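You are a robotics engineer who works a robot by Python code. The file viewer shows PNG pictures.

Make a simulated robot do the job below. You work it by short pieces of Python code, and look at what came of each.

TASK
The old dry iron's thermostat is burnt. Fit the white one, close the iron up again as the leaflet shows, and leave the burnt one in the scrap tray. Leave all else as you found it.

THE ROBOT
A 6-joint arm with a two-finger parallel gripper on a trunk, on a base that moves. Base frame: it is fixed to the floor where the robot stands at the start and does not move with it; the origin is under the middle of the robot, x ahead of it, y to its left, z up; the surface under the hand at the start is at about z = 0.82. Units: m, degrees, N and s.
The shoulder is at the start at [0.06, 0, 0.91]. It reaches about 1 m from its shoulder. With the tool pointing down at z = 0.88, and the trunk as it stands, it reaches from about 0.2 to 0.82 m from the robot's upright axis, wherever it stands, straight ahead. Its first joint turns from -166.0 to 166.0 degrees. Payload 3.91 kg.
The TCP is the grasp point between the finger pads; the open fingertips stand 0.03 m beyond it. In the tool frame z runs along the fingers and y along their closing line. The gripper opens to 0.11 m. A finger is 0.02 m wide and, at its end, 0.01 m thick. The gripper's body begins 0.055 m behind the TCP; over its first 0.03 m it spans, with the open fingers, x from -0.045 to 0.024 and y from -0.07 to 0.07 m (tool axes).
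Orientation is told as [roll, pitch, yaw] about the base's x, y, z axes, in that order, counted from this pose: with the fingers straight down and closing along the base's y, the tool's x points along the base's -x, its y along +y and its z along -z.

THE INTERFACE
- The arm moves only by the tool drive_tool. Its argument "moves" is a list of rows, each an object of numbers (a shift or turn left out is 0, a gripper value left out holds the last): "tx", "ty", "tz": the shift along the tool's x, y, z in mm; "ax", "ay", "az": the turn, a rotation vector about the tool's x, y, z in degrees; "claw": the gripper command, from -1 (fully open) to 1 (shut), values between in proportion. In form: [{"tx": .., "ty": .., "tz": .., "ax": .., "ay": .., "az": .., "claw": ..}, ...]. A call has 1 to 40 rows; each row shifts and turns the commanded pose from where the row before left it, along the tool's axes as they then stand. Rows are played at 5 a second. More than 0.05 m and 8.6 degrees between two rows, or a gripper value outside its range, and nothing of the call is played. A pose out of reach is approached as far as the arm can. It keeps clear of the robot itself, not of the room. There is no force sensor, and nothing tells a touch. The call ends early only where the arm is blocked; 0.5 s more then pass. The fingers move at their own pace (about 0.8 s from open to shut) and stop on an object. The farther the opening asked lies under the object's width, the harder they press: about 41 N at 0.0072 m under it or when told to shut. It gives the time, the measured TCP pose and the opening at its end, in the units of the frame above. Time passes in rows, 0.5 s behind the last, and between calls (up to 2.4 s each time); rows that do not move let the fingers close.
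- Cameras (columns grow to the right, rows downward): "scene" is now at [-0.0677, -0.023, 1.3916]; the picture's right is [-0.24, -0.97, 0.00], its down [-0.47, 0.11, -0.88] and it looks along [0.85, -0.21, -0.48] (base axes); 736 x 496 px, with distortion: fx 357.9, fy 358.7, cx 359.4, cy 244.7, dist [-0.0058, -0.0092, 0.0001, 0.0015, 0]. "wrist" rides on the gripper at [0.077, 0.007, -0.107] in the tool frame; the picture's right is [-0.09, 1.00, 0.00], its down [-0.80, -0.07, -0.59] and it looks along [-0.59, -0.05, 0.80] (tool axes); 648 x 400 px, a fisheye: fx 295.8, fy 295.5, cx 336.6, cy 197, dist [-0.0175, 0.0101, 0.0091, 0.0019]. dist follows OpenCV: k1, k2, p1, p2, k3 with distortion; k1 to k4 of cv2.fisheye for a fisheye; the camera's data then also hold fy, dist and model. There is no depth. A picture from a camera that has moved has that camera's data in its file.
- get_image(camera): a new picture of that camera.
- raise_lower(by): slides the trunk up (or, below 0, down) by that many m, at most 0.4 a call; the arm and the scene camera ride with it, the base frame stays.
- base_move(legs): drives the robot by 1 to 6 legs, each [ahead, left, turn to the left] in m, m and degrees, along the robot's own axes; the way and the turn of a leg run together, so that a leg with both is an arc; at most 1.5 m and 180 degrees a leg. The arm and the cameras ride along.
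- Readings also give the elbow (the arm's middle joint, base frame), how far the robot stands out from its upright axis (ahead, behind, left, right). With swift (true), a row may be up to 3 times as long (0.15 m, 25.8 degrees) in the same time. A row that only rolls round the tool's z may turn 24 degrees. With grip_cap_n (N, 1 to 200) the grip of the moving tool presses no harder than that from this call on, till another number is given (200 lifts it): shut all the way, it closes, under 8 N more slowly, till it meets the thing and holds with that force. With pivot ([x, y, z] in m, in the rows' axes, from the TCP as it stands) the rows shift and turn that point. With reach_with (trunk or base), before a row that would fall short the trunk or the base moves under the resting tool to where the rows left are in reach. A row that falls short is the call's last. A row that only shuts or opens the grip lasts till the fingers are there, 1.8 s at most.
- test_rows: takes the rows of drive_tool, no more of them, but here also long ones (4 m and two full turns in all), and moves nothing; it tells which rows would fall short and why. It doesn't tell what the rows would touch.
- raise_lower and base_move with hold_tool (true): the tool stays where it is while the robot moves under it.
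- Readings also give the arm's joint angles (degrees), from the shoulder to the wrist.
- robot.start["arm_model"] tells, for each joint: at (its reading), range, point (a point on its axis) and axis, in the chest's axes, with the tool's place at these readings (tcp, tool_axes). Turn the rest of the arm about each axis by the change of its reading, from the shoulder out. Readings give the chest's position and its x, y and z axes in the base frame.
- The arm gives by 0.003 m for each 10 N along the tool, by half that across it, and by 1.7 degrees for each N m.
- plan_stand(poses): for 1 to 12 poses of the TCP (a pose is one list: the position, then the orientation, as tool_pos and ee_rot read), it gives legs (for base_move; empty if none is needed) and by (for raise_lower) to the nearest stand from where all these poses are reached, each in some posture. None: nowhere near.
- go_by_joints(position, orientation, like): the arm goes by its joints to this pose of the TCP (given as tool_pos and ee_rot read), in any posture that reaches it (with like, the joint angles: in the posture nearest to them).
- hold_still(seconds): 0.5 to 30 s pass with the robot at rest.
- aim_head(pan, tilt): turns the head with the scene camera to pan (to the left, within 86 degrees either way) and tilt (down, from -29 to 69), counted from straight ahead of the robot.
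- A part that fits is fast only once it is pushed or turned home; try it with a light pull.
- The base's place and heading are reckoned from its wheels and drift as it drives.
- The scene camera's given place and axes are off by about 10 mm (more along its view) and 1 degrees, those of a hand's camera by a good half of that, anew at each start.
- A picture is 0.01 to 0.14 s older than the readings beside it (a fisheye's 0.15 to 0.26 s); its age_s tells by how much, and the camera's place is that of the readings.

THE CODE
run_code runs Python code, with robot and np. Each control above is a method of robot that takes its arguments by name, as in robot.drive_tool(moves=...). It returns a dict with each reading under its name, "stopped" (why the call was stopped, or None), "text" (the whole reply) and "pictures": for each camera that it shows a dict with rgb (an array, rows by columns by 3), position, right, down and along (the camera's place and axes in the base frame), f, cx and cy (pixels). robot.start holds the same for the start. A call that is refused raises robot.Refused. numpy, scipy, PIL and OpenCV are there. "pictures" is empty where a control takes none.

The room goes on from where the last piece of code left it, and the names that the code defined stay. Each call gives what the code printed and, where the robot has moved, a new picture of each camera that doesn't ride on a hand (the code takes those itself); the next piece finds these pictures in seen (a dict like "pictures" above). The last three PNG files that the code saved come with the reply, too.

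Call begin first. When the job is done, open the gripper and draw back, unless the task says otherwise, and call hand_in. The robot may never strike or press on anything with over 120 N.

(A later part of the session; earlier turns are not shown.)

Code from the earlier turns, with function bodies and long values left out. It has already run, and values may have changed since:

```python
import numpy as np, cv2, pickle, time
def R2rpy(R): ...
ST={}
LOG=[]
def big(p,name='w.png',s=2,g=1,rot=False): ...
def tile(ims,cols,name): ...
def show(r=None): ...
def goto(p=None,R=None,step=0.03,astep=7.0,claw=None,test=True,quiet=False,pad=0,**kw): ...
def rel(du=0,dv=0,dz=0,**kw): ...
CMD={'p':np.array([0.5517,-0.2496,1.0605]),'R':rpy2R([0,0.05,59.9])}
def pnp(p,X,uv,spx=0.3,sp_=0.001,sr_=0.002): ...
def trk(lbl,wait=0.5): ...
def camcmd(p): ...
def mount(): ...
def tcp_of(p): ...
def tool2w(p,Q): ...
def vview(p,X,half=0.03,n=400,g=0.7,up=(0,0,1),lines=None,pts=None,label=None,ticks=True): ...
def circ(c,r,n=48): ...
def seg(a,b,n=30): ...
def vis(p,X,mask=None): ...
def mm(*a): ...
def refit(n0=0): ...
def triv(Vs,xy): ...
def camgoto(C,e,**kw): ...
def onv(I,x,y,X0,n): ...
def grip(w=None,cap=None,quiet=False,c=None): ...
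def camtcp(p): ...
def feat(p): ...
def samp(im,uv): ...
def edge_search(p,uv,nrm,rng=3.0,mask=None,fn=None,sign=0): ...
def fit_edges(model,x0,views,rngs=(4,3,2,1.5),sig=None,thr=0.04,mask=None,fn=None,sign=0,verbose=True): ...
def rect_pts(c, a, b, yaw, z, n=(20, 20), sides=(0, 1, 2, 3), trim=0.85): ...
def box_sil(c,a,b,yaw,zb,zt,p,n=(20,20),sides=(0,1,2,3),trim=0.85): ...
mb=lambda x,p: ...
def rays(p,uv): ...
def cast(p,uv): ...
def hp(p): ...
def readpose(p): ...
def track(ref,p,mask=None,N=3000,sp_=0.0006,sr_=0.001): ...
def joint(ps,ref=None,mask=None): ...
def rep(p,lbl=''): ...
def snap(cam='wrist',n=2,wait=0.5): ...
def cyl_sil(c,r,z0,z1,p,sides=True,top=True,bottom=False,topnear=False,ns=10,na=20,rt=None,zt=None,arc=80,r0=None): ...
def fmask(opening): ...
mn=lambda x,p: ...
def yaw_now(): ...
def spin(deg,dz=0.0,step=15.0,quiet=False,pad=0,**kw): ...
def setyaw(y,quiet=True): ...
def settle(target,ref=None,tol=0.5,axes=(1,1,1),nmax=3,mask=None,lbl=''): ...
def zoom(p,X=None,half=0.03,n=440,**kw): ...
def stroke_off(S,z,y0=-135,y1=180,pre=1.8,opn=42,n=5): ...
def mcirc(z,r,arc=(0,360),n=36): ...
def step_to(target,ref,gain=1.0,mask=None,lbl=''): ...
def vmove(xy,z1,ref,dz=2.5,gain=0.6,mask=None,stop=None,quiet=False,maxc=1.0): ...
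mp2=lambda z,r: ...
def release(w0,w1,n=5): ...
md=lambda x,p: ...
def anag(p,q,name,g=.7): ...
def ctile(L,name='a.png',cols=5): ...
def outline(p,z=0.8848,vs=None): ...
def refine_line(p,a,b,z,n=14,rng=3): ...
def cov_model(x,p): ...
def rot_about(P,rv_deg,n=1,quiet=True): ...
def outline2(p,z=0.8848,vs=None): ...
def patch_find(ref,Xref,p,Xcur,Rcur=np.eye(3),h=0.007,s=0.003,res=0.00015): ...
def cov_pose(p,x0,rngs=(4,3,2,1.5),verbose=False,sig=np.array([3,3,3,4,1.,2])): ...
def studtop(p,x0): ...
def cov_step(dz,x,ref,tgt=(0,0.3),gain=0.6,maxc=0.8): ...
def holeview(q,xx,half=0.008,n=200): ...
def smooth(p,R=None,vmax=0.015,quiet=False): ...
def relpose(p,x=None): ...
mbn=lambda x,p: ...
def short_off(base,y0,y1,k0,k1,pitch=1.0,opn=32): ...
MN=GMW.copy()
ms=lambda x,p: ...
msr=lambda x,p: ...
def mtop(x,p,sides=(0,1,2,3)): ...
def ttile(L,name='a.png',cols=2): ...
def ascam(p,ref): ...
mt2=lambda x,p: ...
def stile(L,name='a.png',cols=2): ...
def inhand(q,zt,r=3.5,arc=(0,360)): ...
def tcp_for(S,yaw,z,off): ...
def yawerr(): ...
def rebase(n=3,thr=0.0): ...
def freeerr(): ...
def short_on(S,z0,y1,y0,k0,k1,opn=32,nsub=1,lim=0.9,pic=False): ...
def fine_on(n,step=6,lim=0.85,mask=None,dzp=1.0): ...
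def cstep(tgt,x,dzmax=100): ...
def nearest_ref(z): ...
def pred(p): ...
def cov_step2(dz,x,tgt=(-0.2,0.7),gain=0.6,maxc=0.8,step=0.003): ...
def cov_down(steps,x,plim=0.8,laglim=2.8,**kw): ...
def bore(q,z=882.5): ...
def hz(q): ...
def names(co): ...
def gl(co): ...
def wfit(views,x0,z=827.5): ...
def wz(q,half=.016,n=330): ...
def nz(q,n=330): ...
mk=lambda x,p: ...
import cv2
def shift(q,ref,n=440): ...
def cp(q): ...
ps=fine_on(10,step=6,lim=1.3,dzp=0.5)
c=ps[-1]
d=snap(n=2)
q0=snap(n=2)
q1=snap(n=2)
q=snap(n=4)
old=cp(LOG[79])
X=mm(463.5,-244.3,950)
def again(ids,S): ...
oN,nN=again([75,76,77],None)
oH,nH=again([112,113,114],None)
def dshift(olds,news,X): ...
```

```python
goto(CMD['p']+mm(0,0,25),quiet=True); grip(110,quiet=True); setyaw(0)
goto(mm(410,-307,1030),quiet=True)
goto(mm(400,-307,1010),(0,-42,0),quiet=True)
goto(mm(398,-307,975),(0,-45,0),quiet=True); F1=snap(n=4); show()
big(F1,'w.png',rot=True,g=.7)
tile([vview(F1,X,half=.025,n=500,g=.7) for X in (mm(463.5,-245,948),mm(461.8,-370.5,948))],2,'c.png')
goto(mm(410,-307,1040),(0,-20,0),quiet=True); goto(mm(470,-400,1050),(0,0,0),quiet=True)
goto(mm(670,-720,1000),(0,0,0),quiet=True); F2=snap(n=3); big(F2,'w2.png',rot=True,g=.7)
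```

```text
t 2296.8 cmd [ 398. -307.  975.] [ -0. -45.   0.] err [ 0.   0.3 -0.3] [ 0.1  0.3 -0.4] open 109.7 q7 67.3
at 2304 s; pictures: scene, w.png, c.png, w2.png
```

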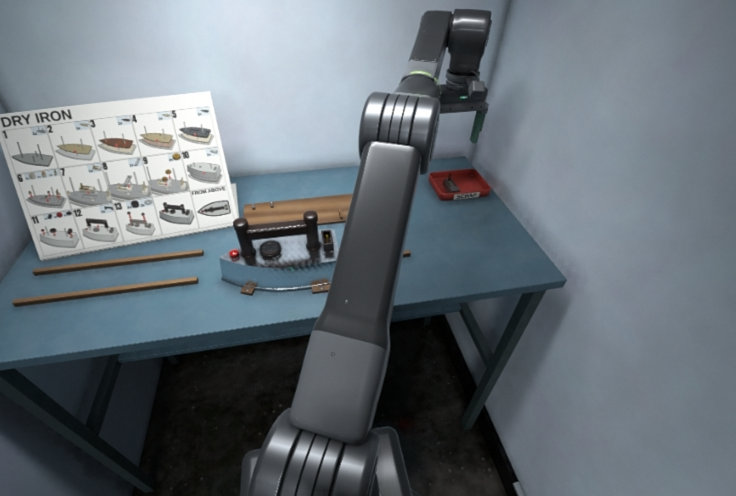

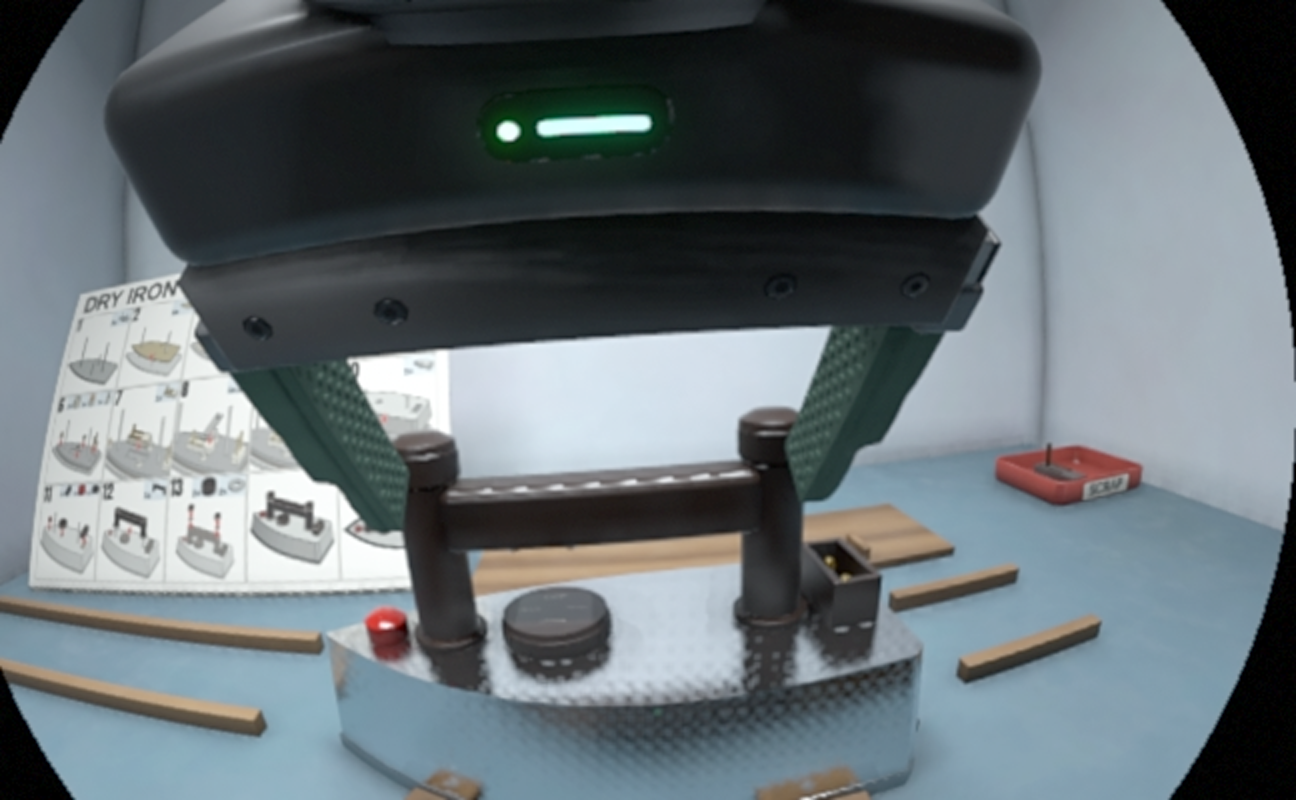

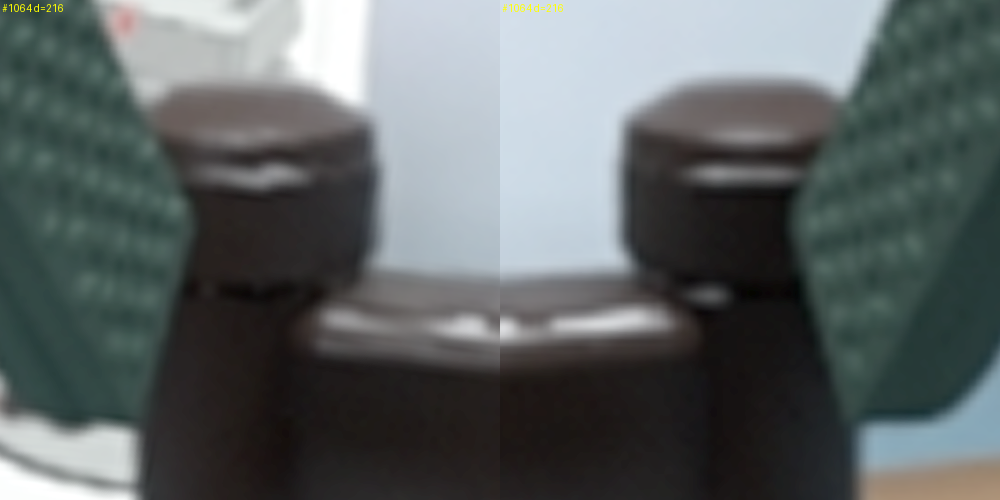

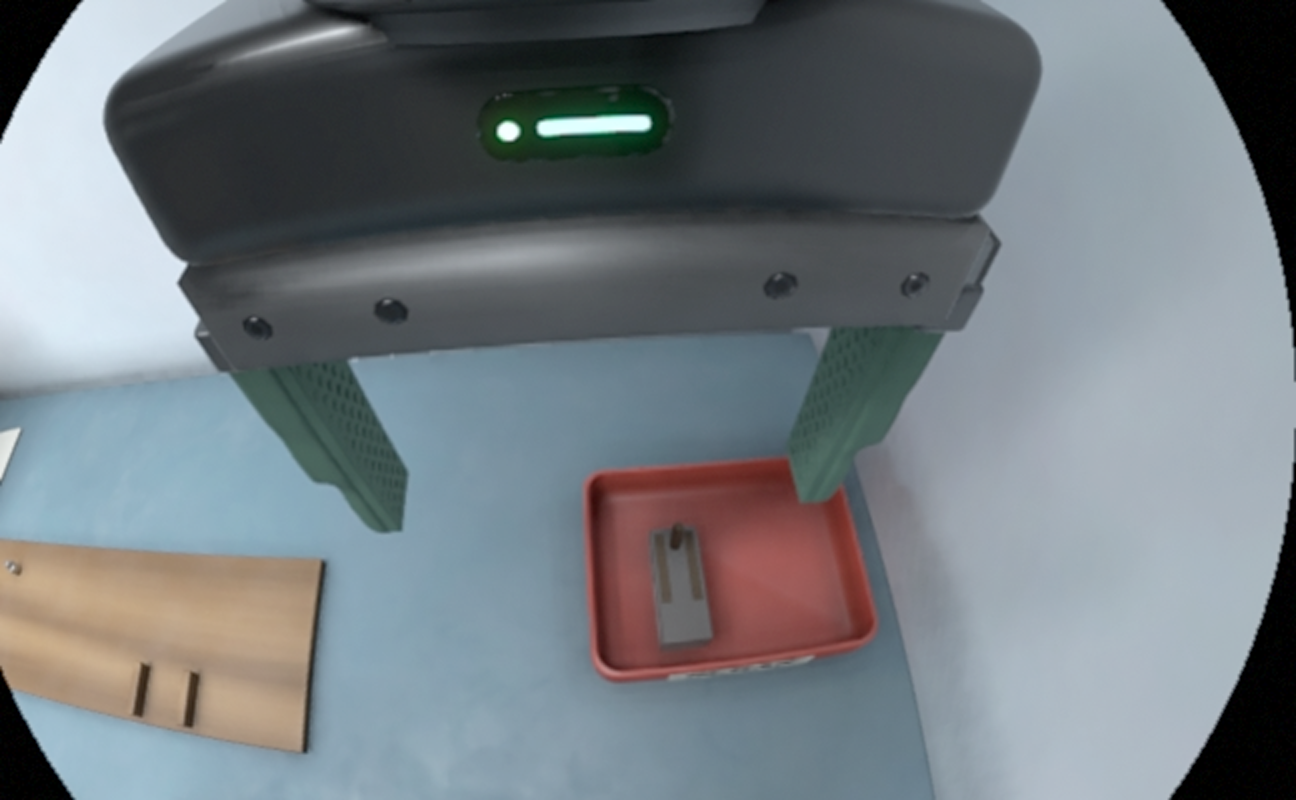

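```python
goto(mm(560,-640,1100),(0,0,0),quiet=True)
goto(mm(330,-640,1120),(0,0,0))
from PIL import Image
Image.fromarray(robot.start['pictures']['scene']['rgb']).save('start.png')
print(ST['open'])
```

```text
t 2308.3 cmd [ 330. -640. 1120.] [-0.  0. -0.] err [-1.4 -0.2  2.6] [-0.1 -0.1  0.1] open 109.7 q7 -38.9 
0.1097
at 2308 s; pictures: scene, start.png
```

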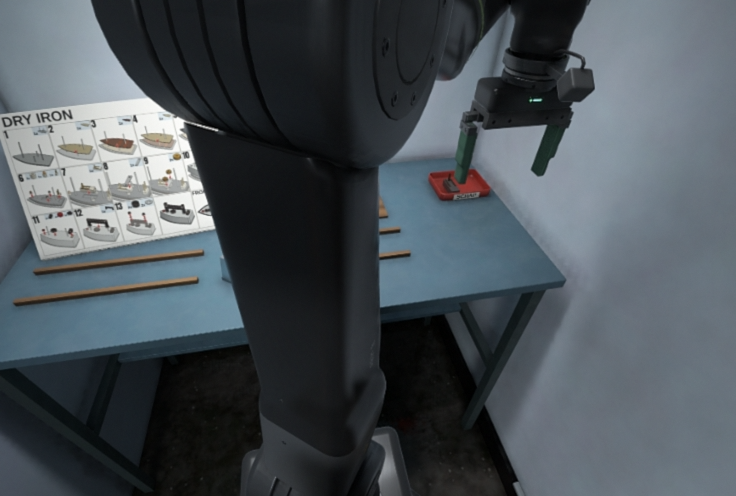

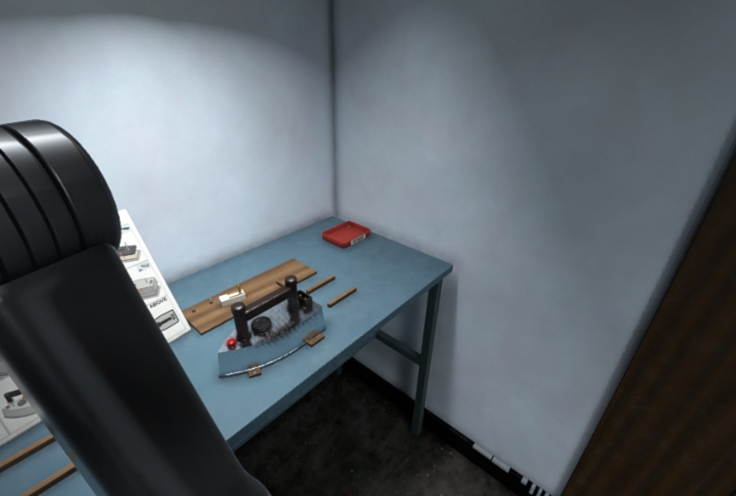

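Request:
hand_in()

```text
Handed in.
```

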